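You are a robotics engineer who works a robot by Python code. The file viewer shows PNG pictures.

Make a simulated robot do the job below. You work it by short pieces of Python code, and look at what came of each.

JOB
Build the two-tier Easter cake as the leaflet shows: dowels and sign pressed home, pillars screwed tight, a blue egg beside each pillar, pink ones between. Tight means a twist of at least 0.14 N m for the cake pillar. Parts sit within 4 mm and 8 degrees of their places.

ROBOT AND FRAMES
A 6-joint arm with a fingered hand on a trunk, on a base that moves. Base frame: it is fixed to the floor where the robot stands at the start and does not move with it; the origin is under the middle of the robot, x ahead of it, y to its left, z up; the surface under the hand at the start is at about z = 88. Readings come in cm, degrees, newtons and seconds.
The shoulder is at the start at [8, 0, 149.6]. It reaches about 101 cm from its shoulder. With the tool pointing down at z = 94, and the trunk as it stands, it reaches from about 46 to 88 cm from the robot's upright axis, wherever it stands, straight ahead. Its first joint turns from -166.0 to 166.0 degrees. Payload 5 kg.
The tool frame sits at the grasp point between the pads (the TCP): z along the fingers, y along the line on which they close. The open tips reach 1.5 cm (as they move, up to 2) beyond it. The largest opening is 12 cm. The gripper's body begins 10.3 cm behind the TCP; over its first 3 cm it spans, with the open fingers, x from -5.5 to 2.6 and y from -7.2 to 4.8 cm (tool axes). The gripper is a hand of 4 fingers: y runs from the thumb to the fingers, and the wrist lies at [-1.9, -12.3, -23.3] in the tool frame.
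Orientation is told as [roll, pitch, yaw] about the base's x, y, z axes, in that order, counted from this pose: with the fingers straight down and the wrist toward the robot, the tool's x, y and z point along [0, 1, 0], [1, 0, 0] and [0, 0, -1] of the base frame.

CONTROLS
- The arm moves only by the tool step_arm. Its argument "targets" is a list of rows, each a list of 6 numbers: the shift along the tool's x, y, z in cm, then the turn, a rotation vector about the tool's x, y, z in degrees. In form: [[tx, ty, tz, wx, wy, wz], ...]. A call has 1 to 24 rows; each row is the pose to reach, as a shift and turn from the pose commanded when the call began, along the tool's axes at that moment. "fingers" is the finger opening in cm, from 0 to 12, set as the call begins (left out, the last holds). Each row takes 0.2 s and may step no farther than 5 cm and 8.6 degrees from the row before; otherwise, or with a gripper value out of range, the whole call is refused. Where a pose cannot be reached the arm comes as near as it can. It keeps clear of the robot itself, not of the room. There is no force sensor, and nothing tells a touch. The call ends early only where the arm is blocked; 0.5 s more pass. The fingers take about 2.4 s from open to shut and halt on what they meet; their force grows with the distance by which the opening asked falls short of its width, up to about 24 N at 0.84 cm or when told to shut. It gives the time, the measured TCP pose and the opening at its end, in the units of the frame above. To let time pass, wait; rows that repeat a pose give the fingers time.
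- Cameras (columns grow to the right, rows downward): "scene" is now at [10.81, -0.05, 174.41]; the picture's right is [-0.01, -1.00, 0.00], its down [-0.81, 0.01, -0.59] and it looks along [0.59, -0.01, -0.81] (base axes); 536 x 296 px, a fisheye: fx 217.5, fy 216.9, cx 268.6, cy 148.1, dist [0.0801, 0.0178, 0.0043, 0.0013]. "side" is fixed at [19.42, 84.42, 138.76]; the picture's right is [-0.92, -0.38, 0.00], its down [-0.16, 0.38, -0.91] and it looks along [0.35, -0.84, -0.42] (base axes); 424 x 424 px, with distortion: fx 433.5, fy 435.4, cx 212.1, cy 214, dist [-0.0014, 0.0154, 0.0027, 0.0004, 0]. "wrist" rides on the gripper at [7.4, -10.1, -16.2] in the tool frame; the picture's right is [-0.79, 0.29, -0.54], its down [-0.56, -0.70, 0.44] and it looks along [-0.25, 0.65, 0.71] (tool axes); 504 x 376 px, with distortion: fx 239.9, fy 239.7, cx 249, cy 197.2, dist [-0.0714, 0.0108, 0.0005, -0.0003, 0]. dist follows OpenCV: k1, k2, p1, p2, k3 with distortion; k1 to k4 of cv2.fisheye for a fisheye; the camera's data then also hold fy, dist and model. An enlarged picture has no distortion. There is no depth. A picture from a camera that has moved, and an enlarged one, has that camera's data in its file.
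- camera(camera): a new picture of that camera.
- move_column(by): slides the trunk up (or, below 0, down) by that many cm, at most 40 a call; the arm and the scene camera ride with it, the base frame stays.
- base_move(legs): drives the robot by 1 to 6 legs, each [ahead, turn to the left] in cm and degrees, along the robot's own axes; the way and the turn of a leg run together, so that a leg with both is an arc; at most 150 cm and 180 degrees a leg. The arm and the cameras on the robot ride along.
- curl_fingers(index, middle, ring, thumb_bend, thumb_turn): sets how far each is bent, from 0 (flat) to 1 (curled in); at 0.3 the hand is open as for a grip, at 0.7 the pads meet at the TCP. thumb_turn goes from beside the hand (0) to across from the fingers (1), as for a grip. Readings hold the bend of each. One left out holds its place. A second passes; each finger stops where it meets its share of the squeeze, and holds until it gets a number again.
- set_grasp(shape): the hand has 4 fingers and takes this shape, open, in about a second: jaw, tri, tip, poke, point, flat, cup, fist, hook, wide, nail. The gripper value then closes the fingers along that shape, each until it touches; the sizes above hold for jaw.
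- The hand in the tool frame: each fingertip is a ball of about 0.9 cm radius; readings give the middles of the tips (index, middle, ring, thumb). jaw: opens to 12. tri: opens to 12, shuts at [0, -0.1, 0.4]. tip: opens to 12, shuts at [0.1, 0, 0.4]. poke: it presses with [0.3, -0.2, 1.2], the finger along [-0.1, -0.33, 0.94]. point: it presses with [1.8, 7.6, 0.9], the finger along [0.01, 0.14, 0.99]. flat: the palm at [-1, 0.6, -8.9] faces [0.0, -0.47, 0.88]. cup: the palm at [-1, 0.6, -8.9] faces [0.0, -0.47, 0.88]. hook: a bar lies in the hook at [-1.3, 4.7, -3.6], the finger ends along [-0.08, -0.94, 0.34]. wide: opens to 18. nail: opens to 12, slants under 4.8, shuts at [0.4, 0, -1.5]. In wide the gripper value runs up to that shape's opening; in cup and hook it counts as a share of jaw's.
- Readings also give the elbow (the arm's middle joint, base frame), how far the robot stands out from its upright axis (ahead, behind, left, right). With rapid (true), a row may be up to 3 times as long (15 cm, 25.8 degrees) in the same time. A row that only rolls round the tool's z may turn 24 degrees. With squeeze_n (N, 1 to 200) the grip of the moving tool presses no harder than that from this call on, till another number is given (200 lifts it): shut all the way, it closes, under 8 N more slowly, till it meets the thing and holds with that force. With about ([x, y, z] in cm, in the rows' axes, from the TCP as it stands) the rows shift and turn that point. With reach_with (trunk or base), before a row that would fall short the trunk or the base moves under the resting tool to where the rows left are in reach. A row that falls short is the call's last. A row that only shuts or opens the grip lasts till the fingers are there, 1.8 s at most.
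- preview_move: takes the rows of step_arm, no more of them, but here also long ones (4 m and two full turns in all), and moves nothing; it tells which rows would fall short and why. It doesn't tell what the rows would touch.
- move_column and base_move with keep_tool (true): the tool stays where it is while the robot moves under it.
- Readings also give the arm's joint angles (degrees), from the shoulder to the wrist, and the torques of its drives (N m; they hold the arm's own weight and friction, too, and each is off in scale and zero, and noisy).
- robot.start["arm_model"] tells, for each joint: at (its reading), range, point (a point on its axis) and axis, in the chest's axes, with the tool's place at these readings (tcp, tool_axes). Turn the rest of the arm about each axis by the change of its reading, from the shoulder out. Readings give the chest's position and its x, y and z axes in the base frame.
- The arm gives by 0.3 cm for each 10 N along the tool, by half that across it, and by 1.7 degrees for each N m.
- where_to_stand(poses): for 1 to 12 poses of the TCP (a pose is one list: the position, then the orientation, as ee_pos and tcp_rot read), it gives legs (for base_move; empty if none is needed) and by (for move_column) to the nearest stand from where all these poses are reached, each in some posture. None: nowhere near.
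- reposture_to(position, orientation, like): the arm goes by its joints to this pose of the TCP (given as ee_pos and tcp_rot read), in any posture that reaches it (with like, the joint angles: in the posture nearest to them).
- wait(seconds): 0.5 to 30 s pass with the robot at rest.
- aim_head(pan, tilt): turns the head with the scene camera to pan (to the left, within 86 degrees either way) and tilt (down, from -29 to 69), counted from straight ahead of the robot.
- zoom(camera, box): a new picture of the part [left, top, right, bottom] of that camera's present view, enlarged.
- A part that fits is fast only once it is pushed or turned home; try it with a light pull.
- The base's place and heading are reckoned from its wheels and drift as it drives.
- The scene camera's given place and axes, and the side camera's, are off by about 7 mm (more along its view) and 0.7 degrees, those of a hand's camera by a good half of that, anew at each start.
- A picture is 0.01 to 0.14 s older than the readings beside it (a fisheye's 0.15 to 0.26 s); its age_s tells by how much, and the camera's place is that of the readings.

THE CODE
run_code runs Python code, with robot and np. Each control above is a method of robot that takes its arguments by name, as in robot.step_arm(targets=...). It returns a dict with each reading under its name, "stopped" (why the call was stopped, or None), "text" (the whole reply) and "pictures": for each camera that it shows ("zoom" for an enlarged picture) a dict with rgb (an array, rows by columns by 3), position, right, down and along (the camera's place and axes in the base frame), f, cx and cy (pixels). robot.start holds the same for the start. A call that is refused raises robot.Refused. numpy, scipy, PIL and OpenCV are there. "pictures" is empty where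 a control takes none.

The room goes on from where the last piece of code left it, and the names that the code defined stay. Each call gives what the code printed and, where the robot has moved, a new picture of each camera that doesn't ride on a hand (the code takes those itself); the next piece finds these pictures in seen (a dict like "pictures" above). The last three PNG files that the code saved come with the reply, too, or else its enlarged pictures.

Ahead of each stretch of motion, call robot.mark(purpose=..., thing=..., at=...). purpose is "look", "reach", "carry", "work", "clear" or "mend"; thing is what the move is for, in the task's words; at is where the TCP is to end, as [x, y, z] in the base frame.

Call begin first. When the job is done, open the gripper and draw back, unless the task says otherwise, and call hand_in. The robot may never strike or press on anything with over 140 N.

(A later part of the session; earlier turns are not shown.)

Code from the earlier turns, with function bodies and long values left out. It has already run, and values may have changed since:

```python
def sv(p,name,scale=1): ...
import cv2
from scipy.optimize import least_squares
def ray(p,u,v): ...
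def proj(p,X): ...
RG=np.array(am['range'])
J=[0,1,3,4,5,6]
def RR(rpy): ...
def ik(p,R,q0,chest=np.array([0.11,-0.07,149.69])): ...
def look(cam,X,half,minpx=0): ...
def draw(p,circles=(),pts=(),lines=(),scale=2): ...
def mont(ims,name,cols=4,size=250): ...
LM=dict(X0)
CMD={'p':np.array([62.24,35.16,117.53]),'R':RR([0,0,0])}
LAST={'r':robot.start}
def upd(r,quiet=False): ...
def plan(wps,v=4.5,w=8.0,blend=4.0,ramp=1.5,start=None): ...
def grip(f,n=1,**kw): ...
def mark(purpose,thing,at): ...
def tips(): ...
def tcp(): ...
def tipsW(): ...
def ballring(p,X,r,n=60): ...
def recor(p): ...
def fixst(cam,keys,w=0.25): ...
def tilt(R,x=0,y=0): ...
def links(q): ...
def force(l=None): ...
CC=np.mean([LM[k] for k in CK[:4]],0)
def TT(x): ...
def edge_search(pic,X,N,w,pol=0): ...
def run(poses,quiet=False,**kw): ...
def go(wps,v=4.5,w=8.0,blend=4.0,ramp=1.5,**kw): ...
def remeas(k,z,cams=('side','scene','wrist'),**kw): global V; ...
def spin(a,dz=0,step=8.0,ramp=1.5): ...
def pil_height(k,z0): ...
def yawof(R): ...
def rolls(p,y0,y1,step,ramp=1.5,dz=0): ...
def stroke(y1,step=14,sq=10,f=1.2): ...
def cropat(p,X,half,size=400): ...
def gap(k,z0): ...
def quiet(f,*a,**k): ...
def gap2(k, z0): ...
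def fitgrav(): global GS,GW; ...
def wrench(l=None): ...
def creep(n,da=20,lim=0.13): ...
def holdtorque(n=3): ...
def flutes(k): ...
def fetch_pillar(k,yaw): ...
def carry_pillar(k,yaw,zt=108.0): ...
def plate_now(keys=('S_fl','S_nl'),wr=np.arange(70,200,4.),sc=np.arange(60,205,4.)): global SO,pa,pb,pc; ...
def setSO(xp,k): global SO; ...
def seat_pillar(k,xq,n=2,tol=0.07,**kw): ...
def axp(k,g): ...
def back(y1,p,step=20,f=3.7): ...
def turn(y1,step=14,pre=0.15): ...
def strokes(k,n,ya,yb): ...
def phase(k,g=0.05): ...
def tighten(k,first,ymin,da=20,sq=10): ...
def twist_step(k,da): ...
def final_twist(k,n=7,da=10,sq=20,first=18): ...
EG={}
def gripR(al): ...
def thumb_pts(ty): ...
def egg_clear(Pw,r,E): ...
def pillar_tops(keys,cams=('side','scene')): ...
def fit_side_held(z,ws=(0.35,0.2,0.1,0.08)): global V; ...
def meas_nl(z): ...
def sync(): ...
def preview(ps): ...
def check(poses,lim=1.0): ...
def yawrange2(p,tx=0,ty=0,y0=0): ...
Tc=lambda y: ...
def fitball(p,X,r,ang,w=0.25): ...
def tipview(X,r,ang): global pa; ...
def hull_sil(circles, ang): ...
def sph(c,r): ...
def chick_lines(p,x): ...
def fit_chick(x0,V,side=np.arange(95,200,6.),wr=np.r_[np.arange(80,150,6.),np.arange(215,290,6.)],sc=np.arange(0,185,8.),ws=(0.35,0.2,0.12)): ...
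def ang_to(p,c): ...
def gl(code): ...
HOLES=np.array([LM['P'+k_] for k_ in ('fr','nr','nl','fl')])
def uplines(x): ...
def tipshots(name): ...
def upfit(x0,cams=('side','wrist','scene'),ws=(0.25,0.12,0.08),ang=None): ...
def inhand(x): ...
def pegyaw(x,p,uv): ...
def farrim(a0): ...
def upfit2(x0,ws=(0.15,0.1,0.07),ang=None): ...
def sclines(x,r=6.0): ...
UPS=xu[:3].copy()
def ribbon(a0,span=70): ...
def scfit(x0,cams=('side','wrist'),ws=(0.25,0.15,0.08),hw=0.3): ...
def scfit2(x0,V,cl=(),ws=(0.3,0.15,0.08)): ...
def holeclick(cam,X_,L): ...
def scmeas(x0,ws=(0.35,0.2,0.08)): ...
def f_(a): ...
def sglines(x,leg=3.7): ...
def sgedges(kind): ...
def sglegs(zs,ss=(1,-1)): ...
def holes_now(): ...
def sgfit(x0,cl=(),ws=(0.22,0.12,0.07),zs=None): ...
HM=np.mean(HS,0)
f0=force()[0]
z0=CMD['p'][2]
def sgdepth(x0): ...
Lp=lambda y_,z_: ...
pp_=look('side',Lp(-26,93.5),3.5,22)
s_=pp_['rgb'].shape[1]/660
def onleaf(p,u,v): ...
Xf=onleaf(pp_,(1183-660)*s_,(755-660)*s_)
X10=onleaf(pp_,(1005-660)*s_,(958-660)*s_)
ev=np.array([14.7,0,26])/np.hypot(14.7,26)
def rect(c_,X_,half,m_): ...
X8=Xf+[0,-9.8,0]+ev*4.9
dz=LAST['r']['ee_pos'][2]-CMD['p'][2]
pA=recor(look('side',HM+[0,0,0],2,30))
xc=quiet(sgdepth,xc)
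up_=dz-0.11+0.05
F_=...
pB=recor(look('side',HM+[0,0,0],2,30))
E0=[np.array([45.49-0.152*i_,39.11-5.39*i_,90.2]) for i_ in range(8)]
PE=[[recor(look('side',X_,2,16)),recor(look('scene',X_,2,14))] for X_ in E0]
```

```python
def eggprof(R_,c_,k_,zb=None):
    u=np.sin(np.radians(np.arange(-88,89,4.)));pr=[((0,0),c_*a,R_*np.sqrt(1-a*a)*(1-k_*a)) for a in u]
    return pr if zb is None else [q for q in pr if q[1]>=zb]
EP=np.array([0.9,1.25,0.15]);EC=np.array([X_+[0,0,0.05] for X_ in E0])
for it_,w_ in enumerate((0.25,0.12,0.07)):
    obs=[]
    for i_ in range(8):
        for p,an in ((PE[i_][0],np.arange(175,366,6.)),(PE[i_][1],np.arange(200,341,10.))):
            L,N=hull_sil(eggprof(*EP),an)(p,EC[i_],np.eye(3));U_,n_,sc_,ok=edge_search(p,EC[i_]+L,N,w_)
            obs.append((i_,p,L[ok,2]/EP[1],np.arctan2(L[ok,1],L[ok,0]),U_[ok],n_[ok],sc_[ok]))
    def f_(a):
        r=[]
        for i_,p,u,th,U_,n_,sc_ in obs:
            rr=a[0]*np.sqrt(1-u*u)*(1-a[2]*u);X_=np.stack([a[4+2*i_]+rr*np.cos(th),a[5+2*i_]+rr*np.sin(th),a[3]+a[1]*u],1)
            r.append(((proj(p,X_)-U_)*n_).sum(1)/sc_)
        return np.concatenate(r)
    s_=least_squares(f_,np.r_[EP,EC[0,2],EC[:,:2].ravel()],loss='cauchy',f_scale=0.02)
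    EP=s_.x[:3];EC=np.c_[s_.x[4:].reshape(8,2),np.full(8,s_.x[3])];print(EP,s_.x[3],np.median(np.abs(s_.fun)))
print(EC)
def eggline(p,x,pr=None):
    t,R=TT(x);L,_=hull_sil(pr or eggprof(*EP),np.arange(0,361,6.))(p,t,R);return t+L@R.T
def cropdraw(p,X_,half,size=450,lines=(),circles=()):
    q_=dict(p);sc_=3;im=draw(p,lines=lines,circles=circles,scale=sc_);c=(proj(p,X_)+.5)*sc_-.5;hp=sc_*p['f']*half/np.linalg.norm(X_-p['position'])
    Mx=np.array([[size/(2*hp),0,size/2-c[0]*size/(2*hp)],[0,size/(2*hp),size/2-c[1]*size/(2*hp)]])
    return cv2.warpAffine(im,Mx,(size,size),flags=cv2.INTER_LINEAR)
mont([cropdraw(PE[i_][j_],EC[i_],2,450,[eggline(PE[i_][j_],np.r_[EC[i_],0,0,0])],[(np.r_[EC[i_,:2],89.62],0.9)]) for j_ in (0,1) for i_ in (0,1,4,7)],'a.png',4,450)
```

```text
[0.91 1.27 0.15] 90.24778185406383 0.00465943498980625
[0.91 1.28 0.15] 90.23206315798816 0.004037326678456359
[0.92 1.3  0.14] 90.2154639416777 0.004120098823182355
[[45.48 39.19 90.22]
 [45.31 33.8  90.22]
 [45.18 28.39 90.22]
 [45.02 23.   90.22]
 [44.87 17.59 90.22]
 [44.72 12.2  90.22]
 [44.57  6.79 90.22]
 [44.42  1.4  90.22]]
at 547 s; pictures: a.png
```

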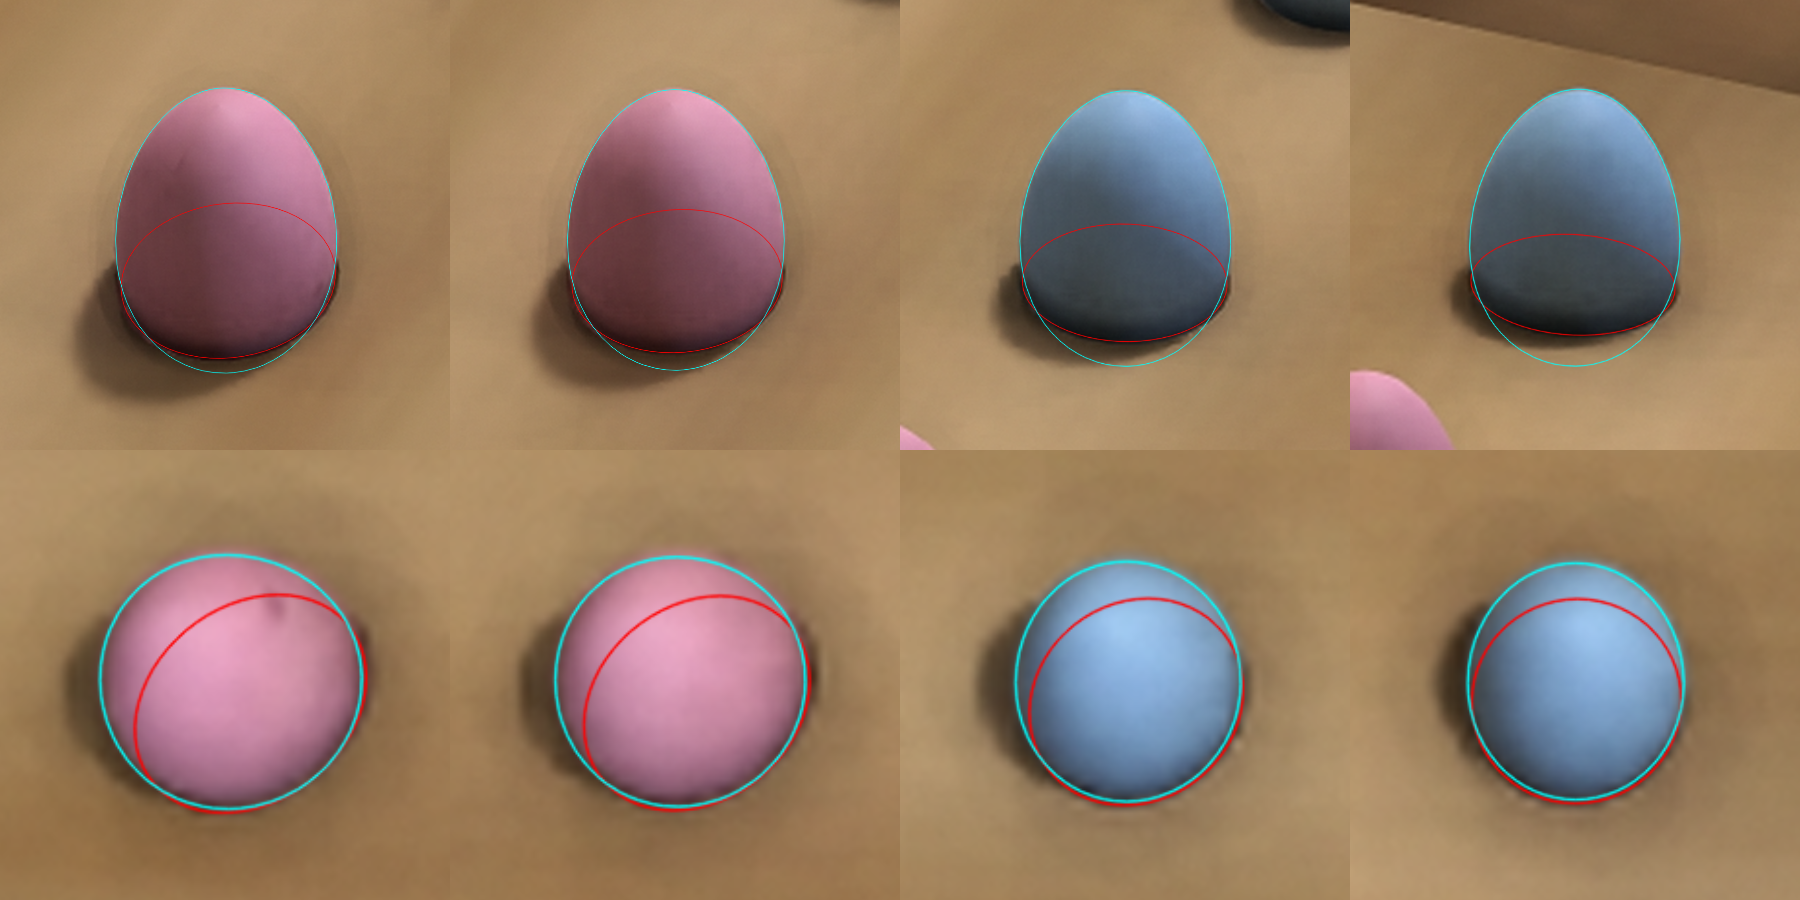

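```python
def handcaps(w=2.6):
    ty=w/2+0.9
    it=(0,ty,0.55);idp=(0.3,ty+0.95,-1.0);ipp=(0.7,4.2,-3.8);imc=(1.2,3.5,-9.0)
    tt=(0,-ty,0.45);tip_=(0,-ty-1.2,-1.9);tmc=(0.2,-4.6,-5.9);tcm=(0.4,-3.4,-10.5)
    C_=[('itip',it,idp,1.0),('imid',idp,ipp,1.2),('iprox',ipp,imc,1.4),('ttip',tt,tip_,1.1),('tprox',tip_,tmc,1.45),('tmeta',tmc,tcm,2.0),
        ('mprox',(-1.1,4.3,-3.8),(-1.1,3.8,-9.2),1.3),('mdist',(-1.1,4.3,-3.8),(-1.2,0,-4.5),1.2),('rprox',(-3.4,2.3,-4.1),(-3.4,3.5,-9.2),1.3),('rdist',(-3.4,2.3,-4.1),(-3.4,-0.6,-5.5),1.2)]
    for x_ in (0.8,-1.5,-3.8): C_.append(('palm',(x_,3.0,-9.6),(x_*0.6-0.9,-4.6,-14.0),2.2))
    C_+=[('flange',(-1.9,-5.0,-14.5),(-1.9,-8,-18),4.3),('cam',(7.6,-10.4,-16.6),(8.0,-11.2,-17.6),2.0),('bracket',(8,-11.5,-18),(2,-9,-18),1.0)]
    return [(n,np.array(a,float),np.array(b,float),r) for n,a,b,r in C_]
def armcaps(q,chest):
    L_,_=links(q);P_=[l[0]*100+chest for l in L_];A_=[l[1] for l in L_]
    wr=P_[4];a4=A_[3];base4=P_[3]
    w0=P_[3]+((P_[4]-P_[3])@a4)*a4
    return [('wristjoint',w0-2*A_[4],w0+2*A_[4],4.6),('wristlink',w0,P_[5],4.2),('forearm',w0-4*a4,P_[3]-2*a4,4.8),('elbow',P_[2]-2*A_[2],P_[2]+2*A_[2],7.2),('elbow2',P_[2],P_[3],5.5),('upper',P_[2],P_[1],6.5)]
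def worldcaps(p,R,q,chest,w=2.6): return [(n,p+R@a,p+R@b,r) for n,a,b,r in handcaps(w)]+armcaps(q,chest)
def cyl_d(X,c,r,z0,z1):
    dr=np.linalg.norm(X[:,:2]-c[:2],axis=1)-r;dz=np.maximum(z0-X[:,2],X[:,2]-z1)
    return np.hypot(np.maximum(dr,0),np.maximum(dz,0))+np.minimum(np.maximum(dr,dz),0)
def box_d(X,c,hs,R=np.eye(3)):
    d=np.abs((X-c)@R)-hs;return np.linalg.norm(np.maximum(d,0),axis=1)+np.minimum(d.max(1),0)
LR=np.stack([np.array([26,0,-14.7])/29.87,[0,1,0],np.array([14.7,0,26])/29.87],1)
def obst(X):
    return {'uplate':cyl_d(X,UPS,7.5,104.8,105.55),'small':cyl_d(X,UPS,6.3,105.3,111.4),'sign':box_d(X,np.r_[UPS[:2],114.1],np.array([.4,4.1,2.7])),
            'pillars':np.min([cyl_d(X,h_,1.5,97,105) for h_ in HOLES],0),'leaflet':box_d(X,np.array([78.9,-32,101]),np.array([.3,22,15.3]),LR),'wall':90-X[:,0],
            'cake':cyl_d(X,CC,10.9,88,96.52),'lplate':cyl_d(X,CC,7.5,96.9,97.35),'tray':box_d(X,np.array([60,20,88.8]),np.array([21,24,0.82])),'table':box_d(X,np.array([64,30,80]),np.array([26,90,8]))}
def clear(p,R,q,chest,w=2.6,skip=('itip','ttip','imid'),eggs=()):
    best=(99,'','')
    for n,a,b,r in worldcaps(p,R,q,chest,w):
        X_=a+np.linspace(0,1,max(3,int(np.linalg.norm(b-a)/1.0)))[:,None]*(b-a);O_=obst(X_)
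        if len(eggs): O_['egg']=np.min([np.linalg.norm(X_-e_,axis=1)-1.2 for e_ in eggs],0)
        for k_,d in O_.items():
            if n in skip and k_ in ('cake','lplate','tray','pillars'): continue
            if d.min()-r<best[0]: best=(round(float(d.min()-r),2),n,k_)
    return best
q_=np.array(LAST['r']['joint angles']);ch_=np.array(LAST['r']['chest position'])
def capslines(p,caps):
    out=[]
    for n,a,b,r in caps:
        nn=np.cross(b-a,a-p['position']);nn/=np.linalg.norm(nn);out+=[ballring(p,a,r),ballring(p,b,r),[a+r*nn,b+r*nn],[a-r*nn,b-r*nn]]
    return out
caps=worldcaps(*tcp(),q_,ch_,0.4)
pa_=recor(look('side',tcp()[0]+[-6,0,11],17));pb_=recor(look('scene',tcp()[0]+[-8,0,12],18));pc_=recor(look('side',np.array([35,-14,128]),25))
mont([draw(p,lines=capslines(p,caps)) for p in (pa_,pb_)],'a.png',2,950);sv(draw(pc_,lines=capslines(pc_,caps)),'b.png')
```

```text
at 547 s; pictures: a.png, b.png
```

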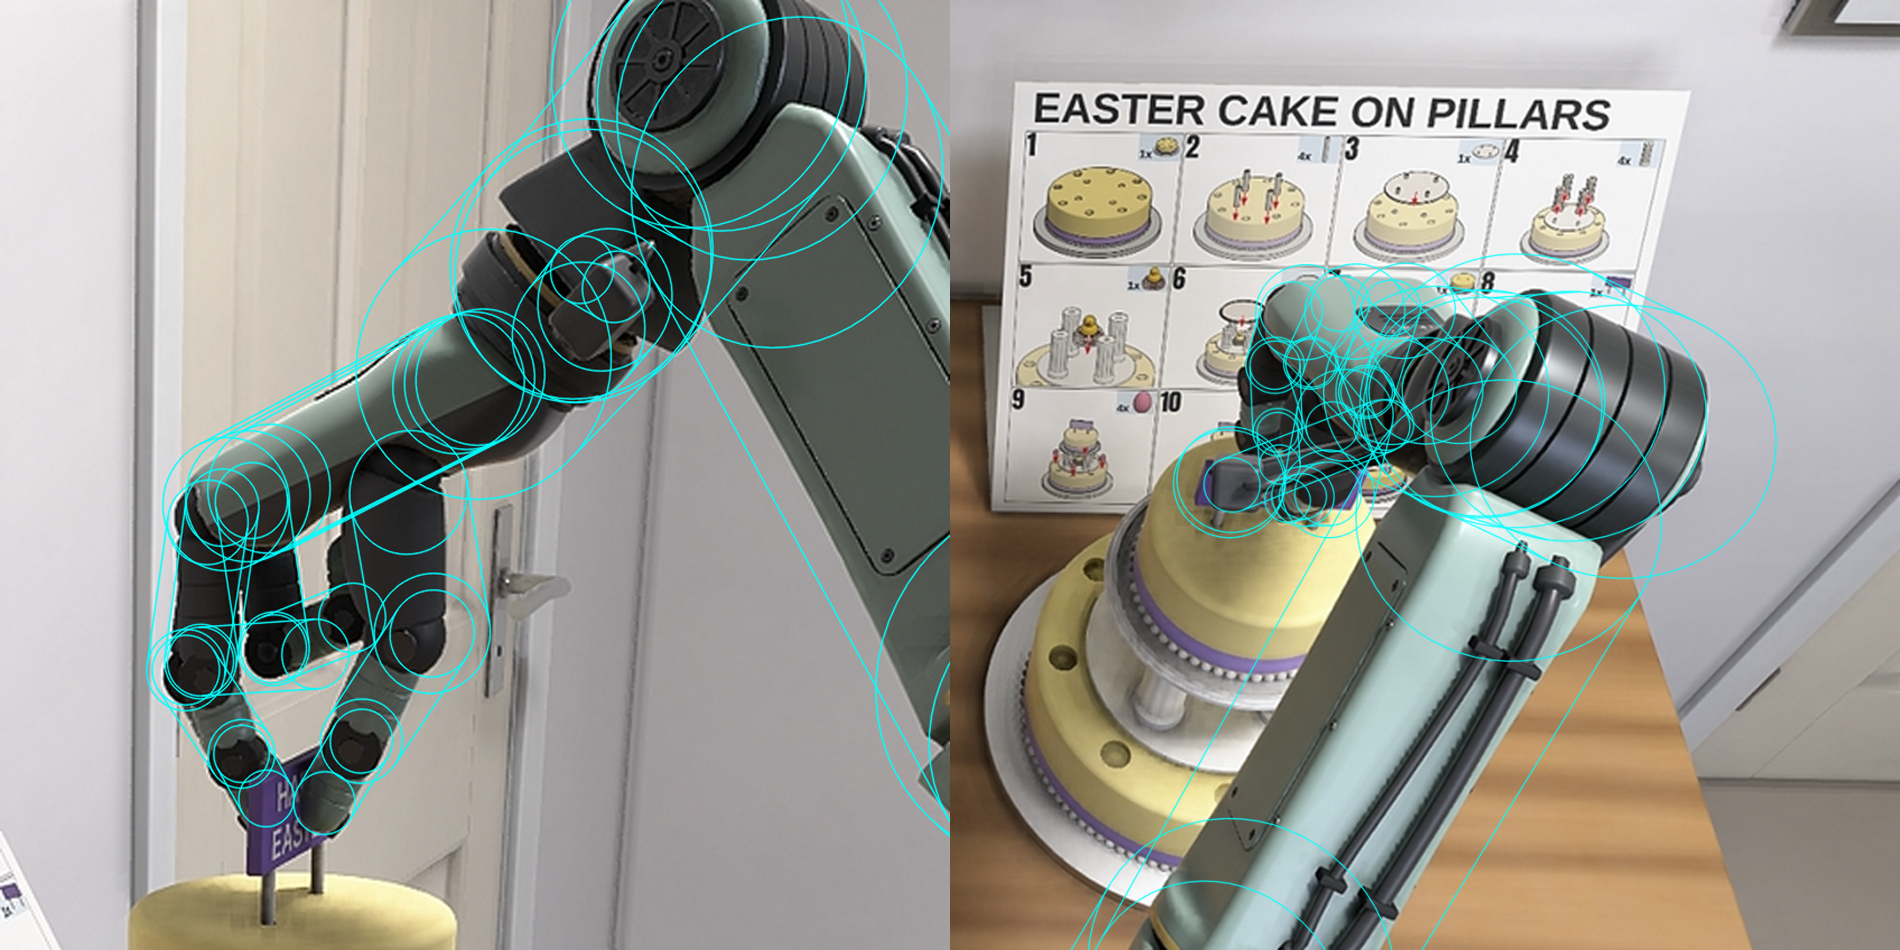

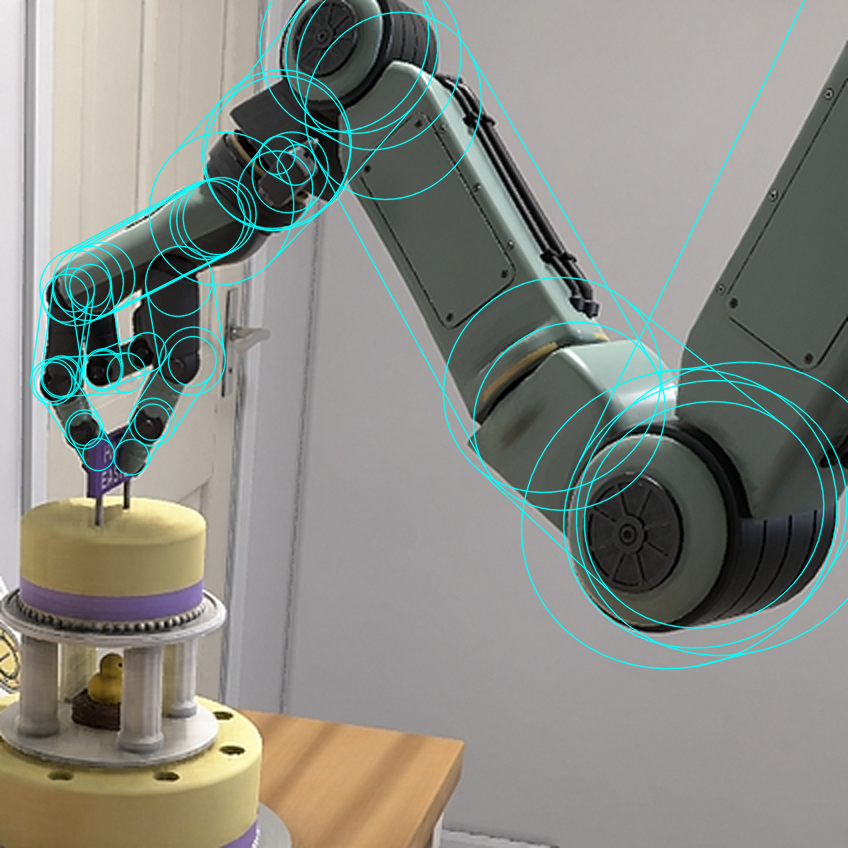

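```python
PZ=np.array([0,0,0.55])
def eggR(psi,th): return tilt(RR([0,0,psi]),0,th)
def dentpose(k,flip,th,dl=0,dz=0):
    d=LM[k]-CC;phi=np.degrees(np.arctan2(d[1],d[0]));R=eggR(phi+90*flip+dl,flip*th)
    return LM[k]+[0,0,1.07+dz]-R@PZ,R
def iks(p,R,ch):
    best=None
    az=-np.degrees(np.arctan2(p[1],p[0]-8))
    for q0 in ([az,10,0,100,0,-80,0],[az,10,0,80,60,-70,-60],[az,10,0,80,-60,-70,60]):
        q,e=ik(p,R,np.array(q0,float),ch)
        if e<0.02: return q
    return None
CH0=np.array(LAST['r']['chest position'])
for k_ in ('E_r','E_nr','E_n','E_nl','E_l','E_fl','E_f','E_fr'):
    for fl in (1,-1):
        for dzt in (0,-10):
            out=[]
            for th in ((15,20,25,35) if fl==1 else (28,35,45)):
                for dl in (-12,0,12):
                    p,R=dentpose(k_,fl,th,dl);q=iks(p,R,CH0+[0,0,dzt])
                    if q is None: continue
                    m=np.minimum(q-RG[:,0],RG[:,1]-q)[J].min()
                    c=min(clear(p,R,q,CH0+[0,0,dzt]),clear(p+[0,0,1.5],R,q,CH0+[0,0,dzt]))
                    if c[0]>0.2 and m>3: out.append(f'{th}/{dl}:m{m:.0f},c{c[0]:.1f}{c[1][:4]}-{c[2][:3]}')
            if out: print(k_,fl,dzt,' '.join(out))
sv(np.zeros((8,8,3),np.uint8),'a.png')
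```

```text
E_r 1 0 15/-12:m39,c0.9tmet-upl 15/0:m33,c1.3ipro-upl 15/12:m28,c0.5ipro-upl 20/-12:m37,c1.4tmet-upl 20/0:m32,c1.8ipro-upl 20/12:m27,c1.0ipro-upl 25/-12:m36,c1.8tpro-cak 25/0:m30,c1.8tpro-cak 25/12:m26,c1.5ipro-upl 35/-12:m34,c1.6tpro-cak 35/0:m29,c1.6tpro-cak 35/12:m26,c1.7tpro-cak
E_r 1 -10 15/-12:m25,c0.9tmet-upl 15/0:m21,c1.3ipro-upl 15/12:m16,c0.5ipro-upl 20/-12:m24,c1.4tmet-upl 20/0:m19,c1.8ipro-upl 20/12:m15,c1.0ipro-upl 25/-12:m24,c1.8tpro-cak 25/0:m19,c1.8tpro-cak 25/12:m14,c1.5ipro-upl 35/-12:m23,c1.6tpro-cak 35/0:m17,c1.6tpro-cak 35/12:m13,c1.7tpro-cak
E_nr 1 0 15/-12:m39,c1.0tmet-upl 15/0:m41,c1.3ipro-upl 15/12:m44,c0.6ipro-upl 20/-12:m39,c1.5tmet-upl 20/0:m42,c1.8ipro-upl 20/12:m43,c1.1ipro-upl 25/-12:m40,c1.8tpro-cak 25/0:m44,c1.8tpro-cak 25/12:m43,c1.5ipro-upl 35/-12:m43,c1.6tpro-cak 35/0:m48,c1.6tpro-cak 35/12:m42,c1.6tpro-cak
E_nr 1 -10 15/-12:m26,c1.0tmet-upl 15/0:m28,c1.3ipro-upl 15/12:m28,c0.6ipro-upl 20/-12:m26,c1.5tmet-upl 20/0:m29,c1.8ipro-upl 20/12:m28,c1.1ipro-upl 25/-12:m27,c1.8tpro-cak 25/0:m30,c1.8tpro-cak 25/12:m29,c1.5ipro-upl 35/-12:m29,c1.6tpro-cak 35/0:m34,c1.6tpro-cak 35/12:m29,c1.6tpro-cak
E_n 1 0 15/-12:m26,c1.1tmet-upl 15/0:m34,c1.4ipro-upl 15/12:m32,c0.7ipro-upl 20/-12:m31,c1.6tmet-upl 20/0:m33,c1.9ipro-upl 20/12:m31,c1.1ipro-upl 25/-12:m35,c1.8tpro-cak 25/0:m32,c1.8tpro-cak 25/12:m31,c1.6ipro-upl 35/-12:m35,c1.6tpro-cak 35/0:m32,c1.6tpro-cak 35/12:m32,c1.7tpro-cak
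E_n 1 -10 15/-12:m12,c1.1tmet-upl 15/0:m19,c1.4ipro-upl 15/12:m19,c0.7ipro-upl 20/-12:m17,c1.6tmet-upl 20/0:m19,c1.9ipro-upl 20/12:m18,c1.1ipro-upl 25/-12:m21,c1.8tpro-cak 25/0:m18,c1.8tpro-cak 25/12:m17,c1.6ipro-upl 35/-12:m20,c1.6tpro-cak 35/0:m17,c1.6tpro-cak 35/12:m17,c1.7tpro-cak
E_n -1 0 35/0:m7,c0.3rpro-upl 45/-12:m20,c0.8rpro-upl 45/0:m11,c1.2rpro-upl
E_n -1 -10 45/-12:m11,c0.8rpro-upl
E_nl 1 0 15/12:m6,c0.7ipro-upl 20/12:m9,c1.2ipro-upl 25/0:m5,c1.8tpro-cak 25/12:m13,c1.6ipro-upl 35/0:m10,c1.6tpro-cak 35/12:m19,c1.6tpro-cak
E_nl 1 -10 35/12:m9,c1.6tpro-cak
E_nl -1 0 35/0:m33,c0.3rpro-upl 35/12:m36,c0.7rdis-upl 45/-12:m32,c0.8rpro-upl 45/0:m33,c1.2rpro-upl 45/12:m36,c1.4tpro-cak
E_nl -1 -10 35/0:m19,c0.3rpro-upl 35/12:m22,c0.7rdis-upl 45/-12:m16,c0.8rpro-upl 45/0:m18,c1.2rpro-upl 45/12:m21,c1.4tpro-cak
E_l -1 0 35/0:m41,c0.2rpro-upl 35/12:m39,c0.7rdis-upl 45/-12:m43,c0.8rpro-upl 45/0:m45,c1.2rpro-upl 45/12:m41,c1.4tpro-cak
E_l -1 -10 35/0:m28,c0.2rpro-upl 35/12:m25,c0.7rdis-upl 45/-12:m32,c0.8rpro-upl 45/0:m31,c1.2rpro-upl 45/12:m27,c1.4tpro-cak
E_fl -1 0 35/12:m34,c0.6rdis-upl 45/-12:m20,c0.7rpro-upl 45/0:m25,c1.1rpro-upl 45/12:m32,c1.4tpro-cak
E_fl -1 -10 35/12:m23,c0.6rdis-upl 45/-12:m9,c0.7rpro-upl 45/0:m16,c1.1rpro-upl 45/12:m23,c1.4tpro-cak
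E_f -1 -10 35/12:m9,c0.5rdis-upl
E_fr 1 0 15/-12:m29,c0.9tmet-upl 20/-12:m19,c1.4tmet-upl
E_fr 1 -10 15/-12:m15,c0.9tmet-upl 15/0:m12,c1.3ipro-upl 15/12:m11,c0.6ipro-upl 20/-12:m14,c1.4tmet-upl 20/0:m13,c1.8ipro-upl 25/-12:m15,c1.8tpro-cak
at 547 s; pictures: a.png
```

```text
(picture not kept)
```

```python
for k_,fl,ths,dls in (('E_f',-1,(30,35,40,45,50),(0,12,20)),('E_f',1,(15,22),(-20,-12,0))):
    for dch in ([0,0,-6],[0,0,-10],[0,0,-15],[3,0,-6]):
        for th in ths:
            out=[]
            for dl in dls:
                p,R=dentpose(k_,fl,th,dl);q=iks(p,R,CH0+dch)
                if q is None: out.append(f'{dl}:-');continue
                m=np.minimum(q-RG[:,0],RG[:,1]-q)[J]
                c=min(clear(p,R,q,CH0+dch),clear(p+[0,0,1.5],R,q,CH0+dch))
                out.append(f'{dl}:m{m.min():.0f}(j{m.argmin()}),c{c[0]:.1f}{c[1][:5]}-{c[2][:3]}')
            if any(o[-1]!='-' for o in out): print(k_,fl,dch,th,' '.join(out))
# leaflet corners
pl_=recor(look('side',np.array([79,-25,101]),26));ps_=recor(look('scene',np.array([79,-32,101]),28))
cs_=np.array([78.9,-32,101])+np.array([[0,a*22,b*15.3] for a,b in ((1,1),(1,-1),(-1,-1),(-1,1),(1,1))])@LR.T
mont([draw(p,lines=[cs_]) for p in (pl_,ps_)],'a.png',2,950)
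```

```text
E_f -1 [0, 0, -6] 30 0:m13(j4),c-0.4rprox-upl 12:m14(j4),c-0.0rdist-upl 20:m16(j4),c-0.0rdist-upl
E_f -1 [0, 0, -6] 35 0:- 12:m15(j4),c0.5rdist-upl 20:m16(j4),c0.6rdist-upl
E_f -1 [0, 0, -6] 40 0:- 12:- 20:m17(j4),c1.1rdist-upl
E_f -1 [0, 0, -10] 30 0:m6(j4),c-0.4rprox-upl 12:m9(j4),c-0.0rdist-upl 20:m12(j4),c-0.0rdist-upl
E_f -1 [0, 0, -10] 35 0:m9(j4),c-1.1cam-lea 12:m9(j4),c0.5rdist-upl 20:m11(j4),c0.6rdist-upl
E_f -1 [0, 0, -10] 40 0:- 12:m10(j4),c0.3cam-lea 20:m11(j4),c1.1rdist-upl
E_f -1 [0, 0, -10] 45 0:- 12:- 20:m12(j4),c1.4tprox-cak
E_f -1 [0, 0, -15] 30 0:- 12:m4(j4),c-0.0rdist-upl 20:m7(j4),c-0.0rdist-upl
E_f -1 [0, 0, -15] 35 0:m1(j4),c-1.1cam-lea 12:m4(j4),c0.5rdist-upl 20:m7(j4),c0.6rdist-upl
E_f -1 [0, 0, -15] 40 0:m5(j4),c-2.3cam-lea 12:m4(j4),c0.3cam-lea 20:m6(j4),c1.1rdist-upl
E_f -1 [0, 0, -15] 45 0:- 12:m5(j4),c-0.7cam-lea 20:m6(j4),c1.4tprox-cak
E_f -1 [0, 0, -15] 50 0:- 12:- 20:m7(j4),c1.2tprox-cak
E_f -1 [3, 0, -6] 30 0:m7(j4),c-0.4rprox-upl 12:m10(j4),c-0.0rdist-upl 20:m14(j4),c-0.0rdist-upl
E_f -1 [3, 0, -6] 35 0:m8(j4),c-1.1cam-lea 12:m10(j4),c0.5rdist-upl 20:m13(j4),c0.6rdist-upl
E_f -1 [3, 0, -6] 40 0:- 12:m10(j4),c0.3cam-lea 20:m12(j4),c1.1rdist-upl
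E_f -1 [3, 0, -6] 45 0:- 12:m13(j4),c-0.7cam-lea 20:m13(j4),c1.4tprox-cak
E_f -1 [3, 0, -6] 50 0:- 12:- 20:m14(j4),c1.2tprox-cak
E_f 1 [0, 0, -10] 15 -20:m12(j4),c0.3tmeta-upl -12:- 0:-
E_f 1 [0, 0, -15] 15 -20:m2(j4),c-1.8forea-sig -12:m3(j4),c-1.1forea-sig 0:-
E_f 1 [3, 0, -6] 15 -20:m10(j4),c0.3tmeta-upl -12:m13(j4),c0.9tmeta-upl 0:-
at 547 s; pictures: a.png
```

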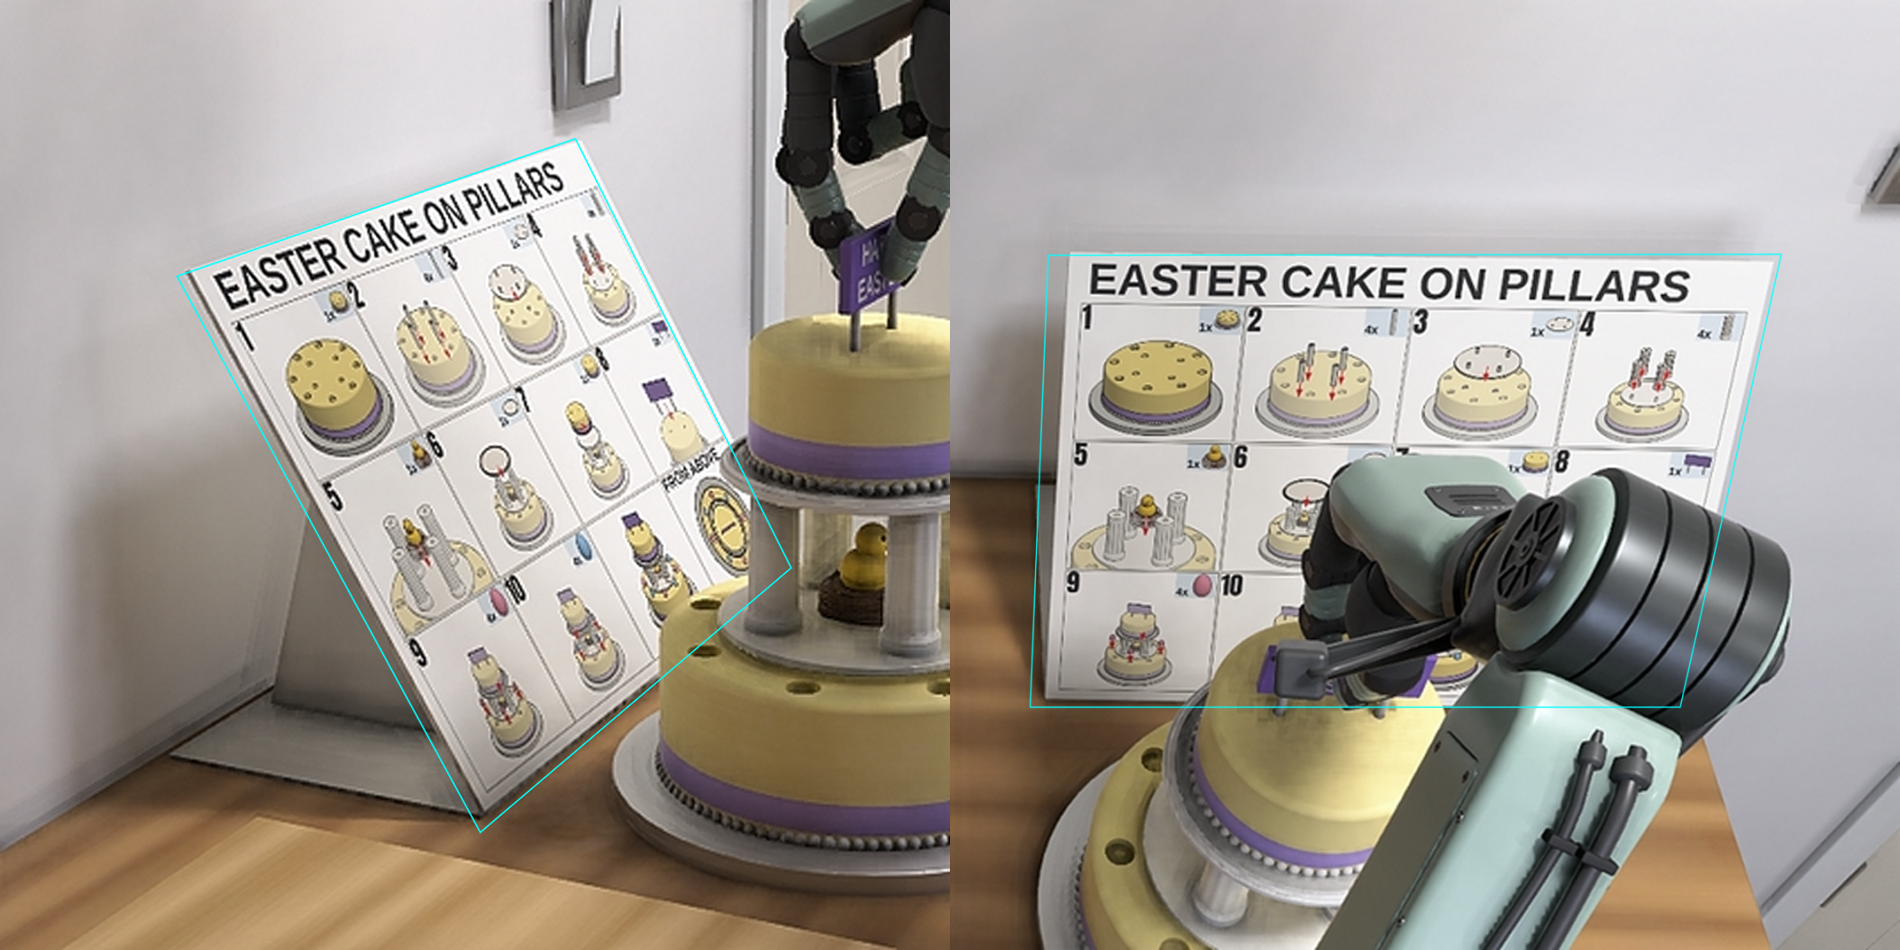

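```python
EGG={n_:EC[i_].copy() for i_,n_ in enumerate(['p1','p2','b1','p3','b2','b3','p4','b4'])};PLACED={}
def pathclear(ps,w=3.2,q=None,ch=None,ign=(),held=False,show=True):
    q=np.array(LAST['r']['joint angles']) if q is None else q;ch=np.array(LAST['r']['chest position']) if ch is None else ch
    eggs=[v for k,v in {**EGG,**PLACED}.items() if k not in ign];out=[];mm=999;dmin=999
    for i,(p,R) in enumerate(ps):
        q,e=ik(p,R,q,ch)
        if e>0.02: print('unreachable at',i,p);return None
        mm=min(mm,np.minimum(q-RG[:,0],RG[:,1]-q)[J].min());c=clear(p,R,q,ch,w,skip=('itip','ttip','imid') if (p[2]<92.5 or (p[2]<100 and np.linalg.norm(p[:2]-CC[:2])<10.2)) else (),eggs=eggs)
        wr=p+R@[-1.9,-12.3,-23.3];dmin=min(dmin,np.linalg.norm(wr[:2]-ch[:2]-[8,0]));out.append((c,i))
    out.sort()
    if show: print('rows',len(ps),'joint margin',round(mm,1),'wrist dist',round(dmin,1),'clear',out[:3])
    return out[0][0][0],q
def pickpose(n,psi,th,dz=0):
    R=eggR(psi,th);return np.r_[EGG[n][:2],89.62+1.0+dz]-R@PZ,R
Pg,Rg=pickpose('p4',-28,-40)
Pm=np.array([52.5,-6,116.]);Rm=eggR(-10,-14)
p0_=CMD['p'].copy()
ps1=plan([(p0_+[0,4.5,2.2],None,2.5),(Pm,Rm,4)],blend=2.5)
ps2=plan([(Pg+[0.5,-1,11],Rg),(Pg+[0,0,3.0],Rg,2.5)],start=(Pm,Rm),blend=5)
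c1,q_=pathclear(ps1[3:],3.0);c2,q_=pathclear(ps2,3.2,q=q_,ign=('p4',));pathclear([(Pg,Rg)],3.2,q=q_,ign=('p4',))
preview(ps1+ps2+[(Pg,Rg)])
mark('clear','sign',Pm)
run([(p0_-[0,0,0.12],CMD['R'])]);grip(3.0,squeeze_n=3)
run(check(plan([(p0_+[0,4.5,2.2],None,2.5),(Pm,Rm,4)],blend=2.5)))
mark('reach','pink egg',Pg)
upd(robot.set_grasp(shape='tip'))
run(check(ps2),fingers=3.2,squeeze_n=3)
print(tips())
caps=worldcaps(*tcp(),np.array(LAST['r']['joint angles']),np.array(LAST['r']['chest position']),3.2)[:10]
V=[recor(look('side',Pg+[0,0,6],10)),recor(look('scene',Pg+[0,0,6],11)),recor(look('wrist',Pg+[0,0,1.5],5))]
mont([draw(p,lines=capslines(p,caps) if p['cam']!='wrist' else [ballring(p,X_,0.9) for X_ in tipsW()[[0,3]]]+[eggline(p,np.r_[EGG['p4'],0,0,0])]) for p in V],'a.png',3,660)
mont([draw(p) for p in V],'b.png',3,660)
mont([recor(look(c_,UPS+[0,0,6],9))['rgb'] for c_ in ('side','scene')],'c.png',2,700)
```

```text
rows 4 joint margin 11.7 wrist dist 33.1 clear [((3.55, 'itip', 'sign'), 0), ((5.61, 'rprox', 'sign'), 1), ((8.29, 'rprox', 'sign'), 2)]
rows 9 joint margin 5.9 wrist dist 33.0 clear [((2.98, 'ttip', 'tray'), 8), ((3.8, 'ttip', 'tray'), 7), ((5.75, 'itip', 'egg'), 6)]
rows 1 joint margin 13.8 wrist dist 40.7 clear [((1.43, 'tprox', 'tray'), 0)]
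t 547.5 ee [55.62, -22.77, 115.73] [-0.5, -2.5, 0.6] d [ 0.04 -0.07  0.05] [-0.13 -0.15 -0.03] w 0.19 
t 549.1 ee [55.65, -22.7, 115.73] [-0.5, -2.5, 0.7] d [ 0.07 -0.    0.05] [-0.13 -0.15  0.07] w 2.89 
t 550.9 ee [52.48, -6.01, 115.87] [-14.1, -0.4, -10.1] d [-0.02 -0.01 -0.13] [-0.17 -0.38 -0.1 ] w 2.84 
t 551.8 ee [52.46, -6.13, 115.93] [-14.4, -0.4, -10.0] d [-0.04 -0.13 -0.07] [-0.46 -0.32 -0.  ] w 10.8 
t 554.4 ee [44.96, 6.88, 93.95] [-40.1, -0.2, -27.8] d [ 0.22 -0.23 -0.09] [-0.18 -0.13  0.2 ] w 3.37 
[[ 0.11  2.51  0.45]
 [-1.11 -0.49 -5.6 ]
 [-3.25 -0.79 -6.46]
 [ 0.02 -2.73  0.36]]
at 554 s; pictures: scene, side, a.png, b.png, c.png
```

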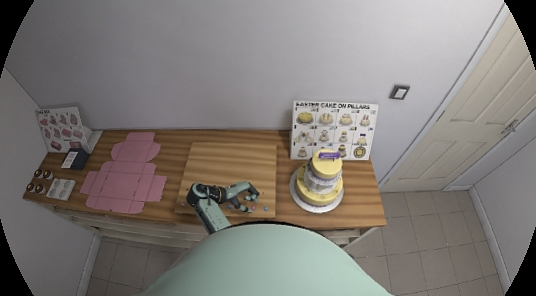

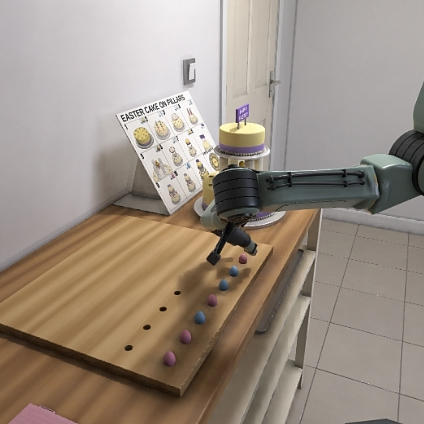

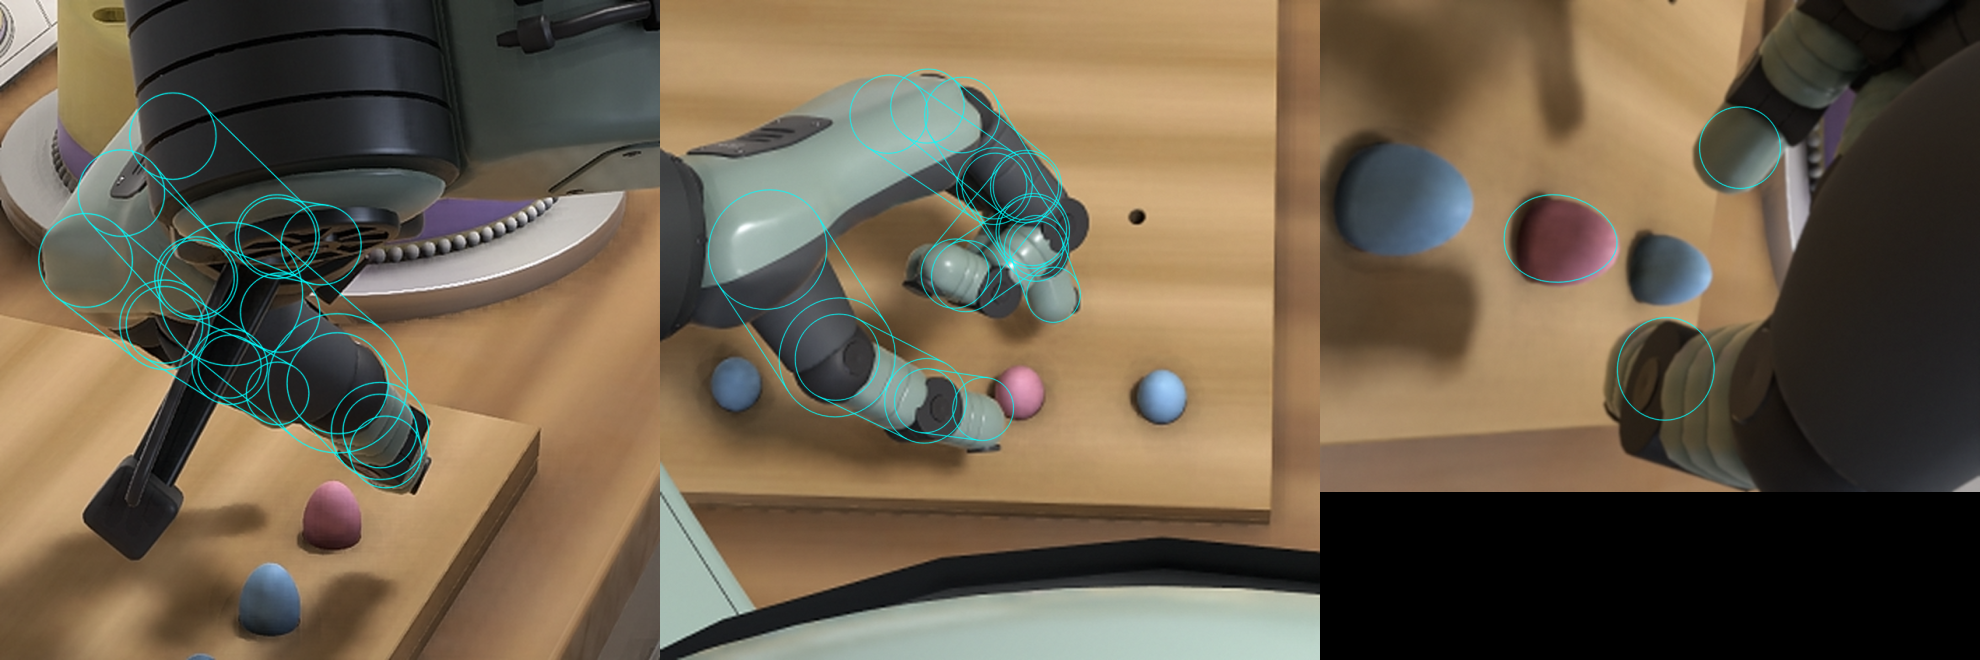

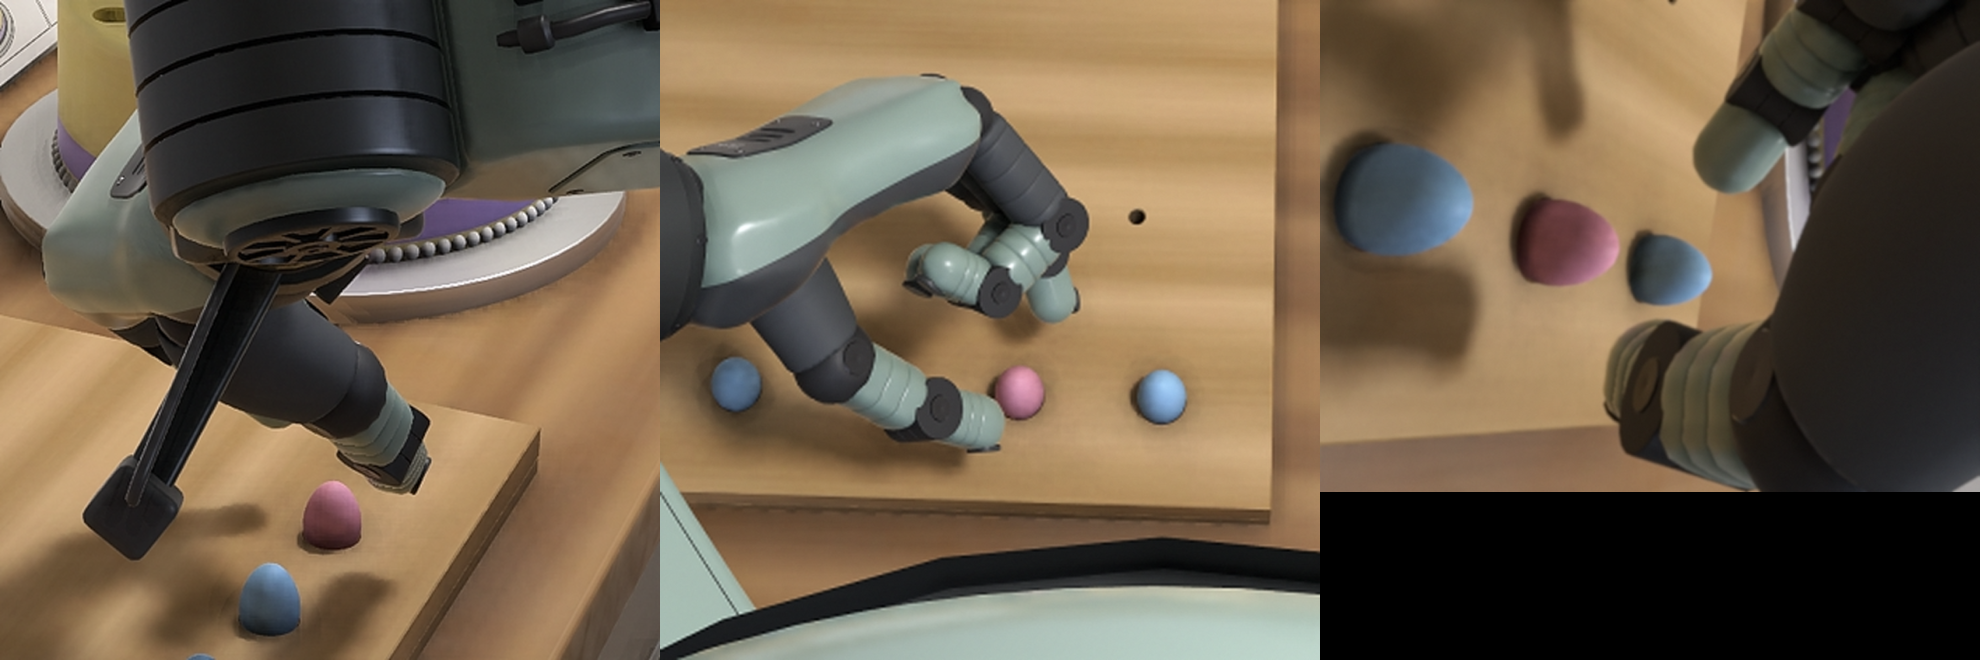

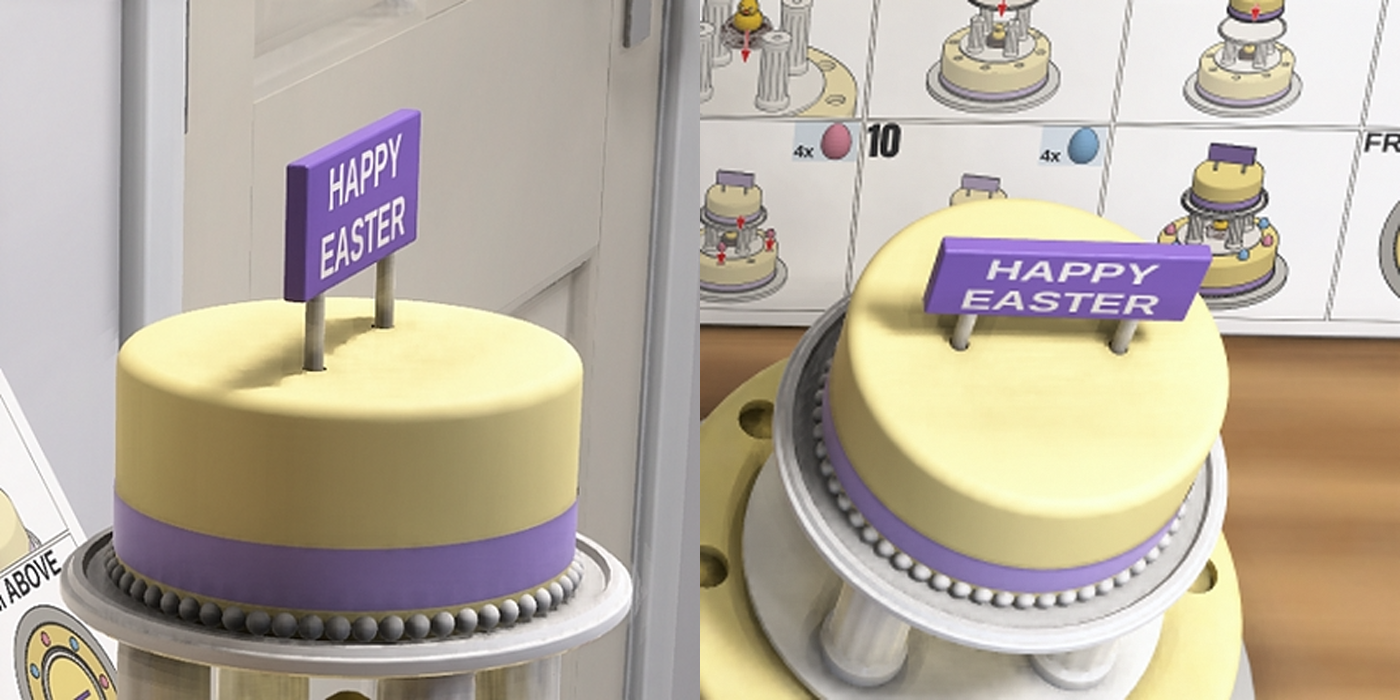

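```python
pS=V[1];k_=pS['rgb'].shape[1]/660;pT,RT=tcp()
def ontoolx(p,u,v,x_):
    o,d=ray(p,u,v);o=(o-pT)@RT;d=d@RT;return o+d*(x_-o[0])/d[0]
for n_,u,v,x_ in (('ringPIP',1064,225,-4.3),('ringDIP',998,293,-4.2),('ringtip',945,268,-3.3),('thumbIP',940,408,-1.1),('thumbMCP',857,358,-1.1),('thumbtip',980,422,0),('indextip',1052,298,0.1),('ringMCP',962,115,-3.6)):
    print(n_,ontoolx(pS,(u-660+.5)*k_-.5,(v+.5)*k_-.5,x_))
print(pT-CMD['p'])
TW=tipsW()
Vs=[recor(look('side',TW[3],2.5,16)),recor(look('scene',TW[3],2.5,14)),recor(look('scene',TW[0],2.5,14)),recor(look('wrist',TW[3],2.5,30)),recor(look('wrist',TW[0],2.5,30))]
mont([cropdraw(p,X_,2.2,600,[ballring(p,X_,0.9)]) for p,X_ in zip(Vs,TW[[3,3,0,3,0]])],'a.png',3,600)
```

```text
ringPIP [-4.3   2.91 -3.68]
ringDIP [-4.2  -0.55 -4.52]
ringtip [-3.3  -0.89 -6.33]
thumbIP [-1.1  -3.9  -1.94]
thumbMCP [-1.1  -4.57 -6.  ]
thumbtip [ 0.   -2.94  0.66]
indextip [0.1  2.4  0.67]
ringMCP [-3.6   3.41 -9.3 ]
[ 0.22 -0.23 -0.09]
at 554 s; pictures: a.png
```

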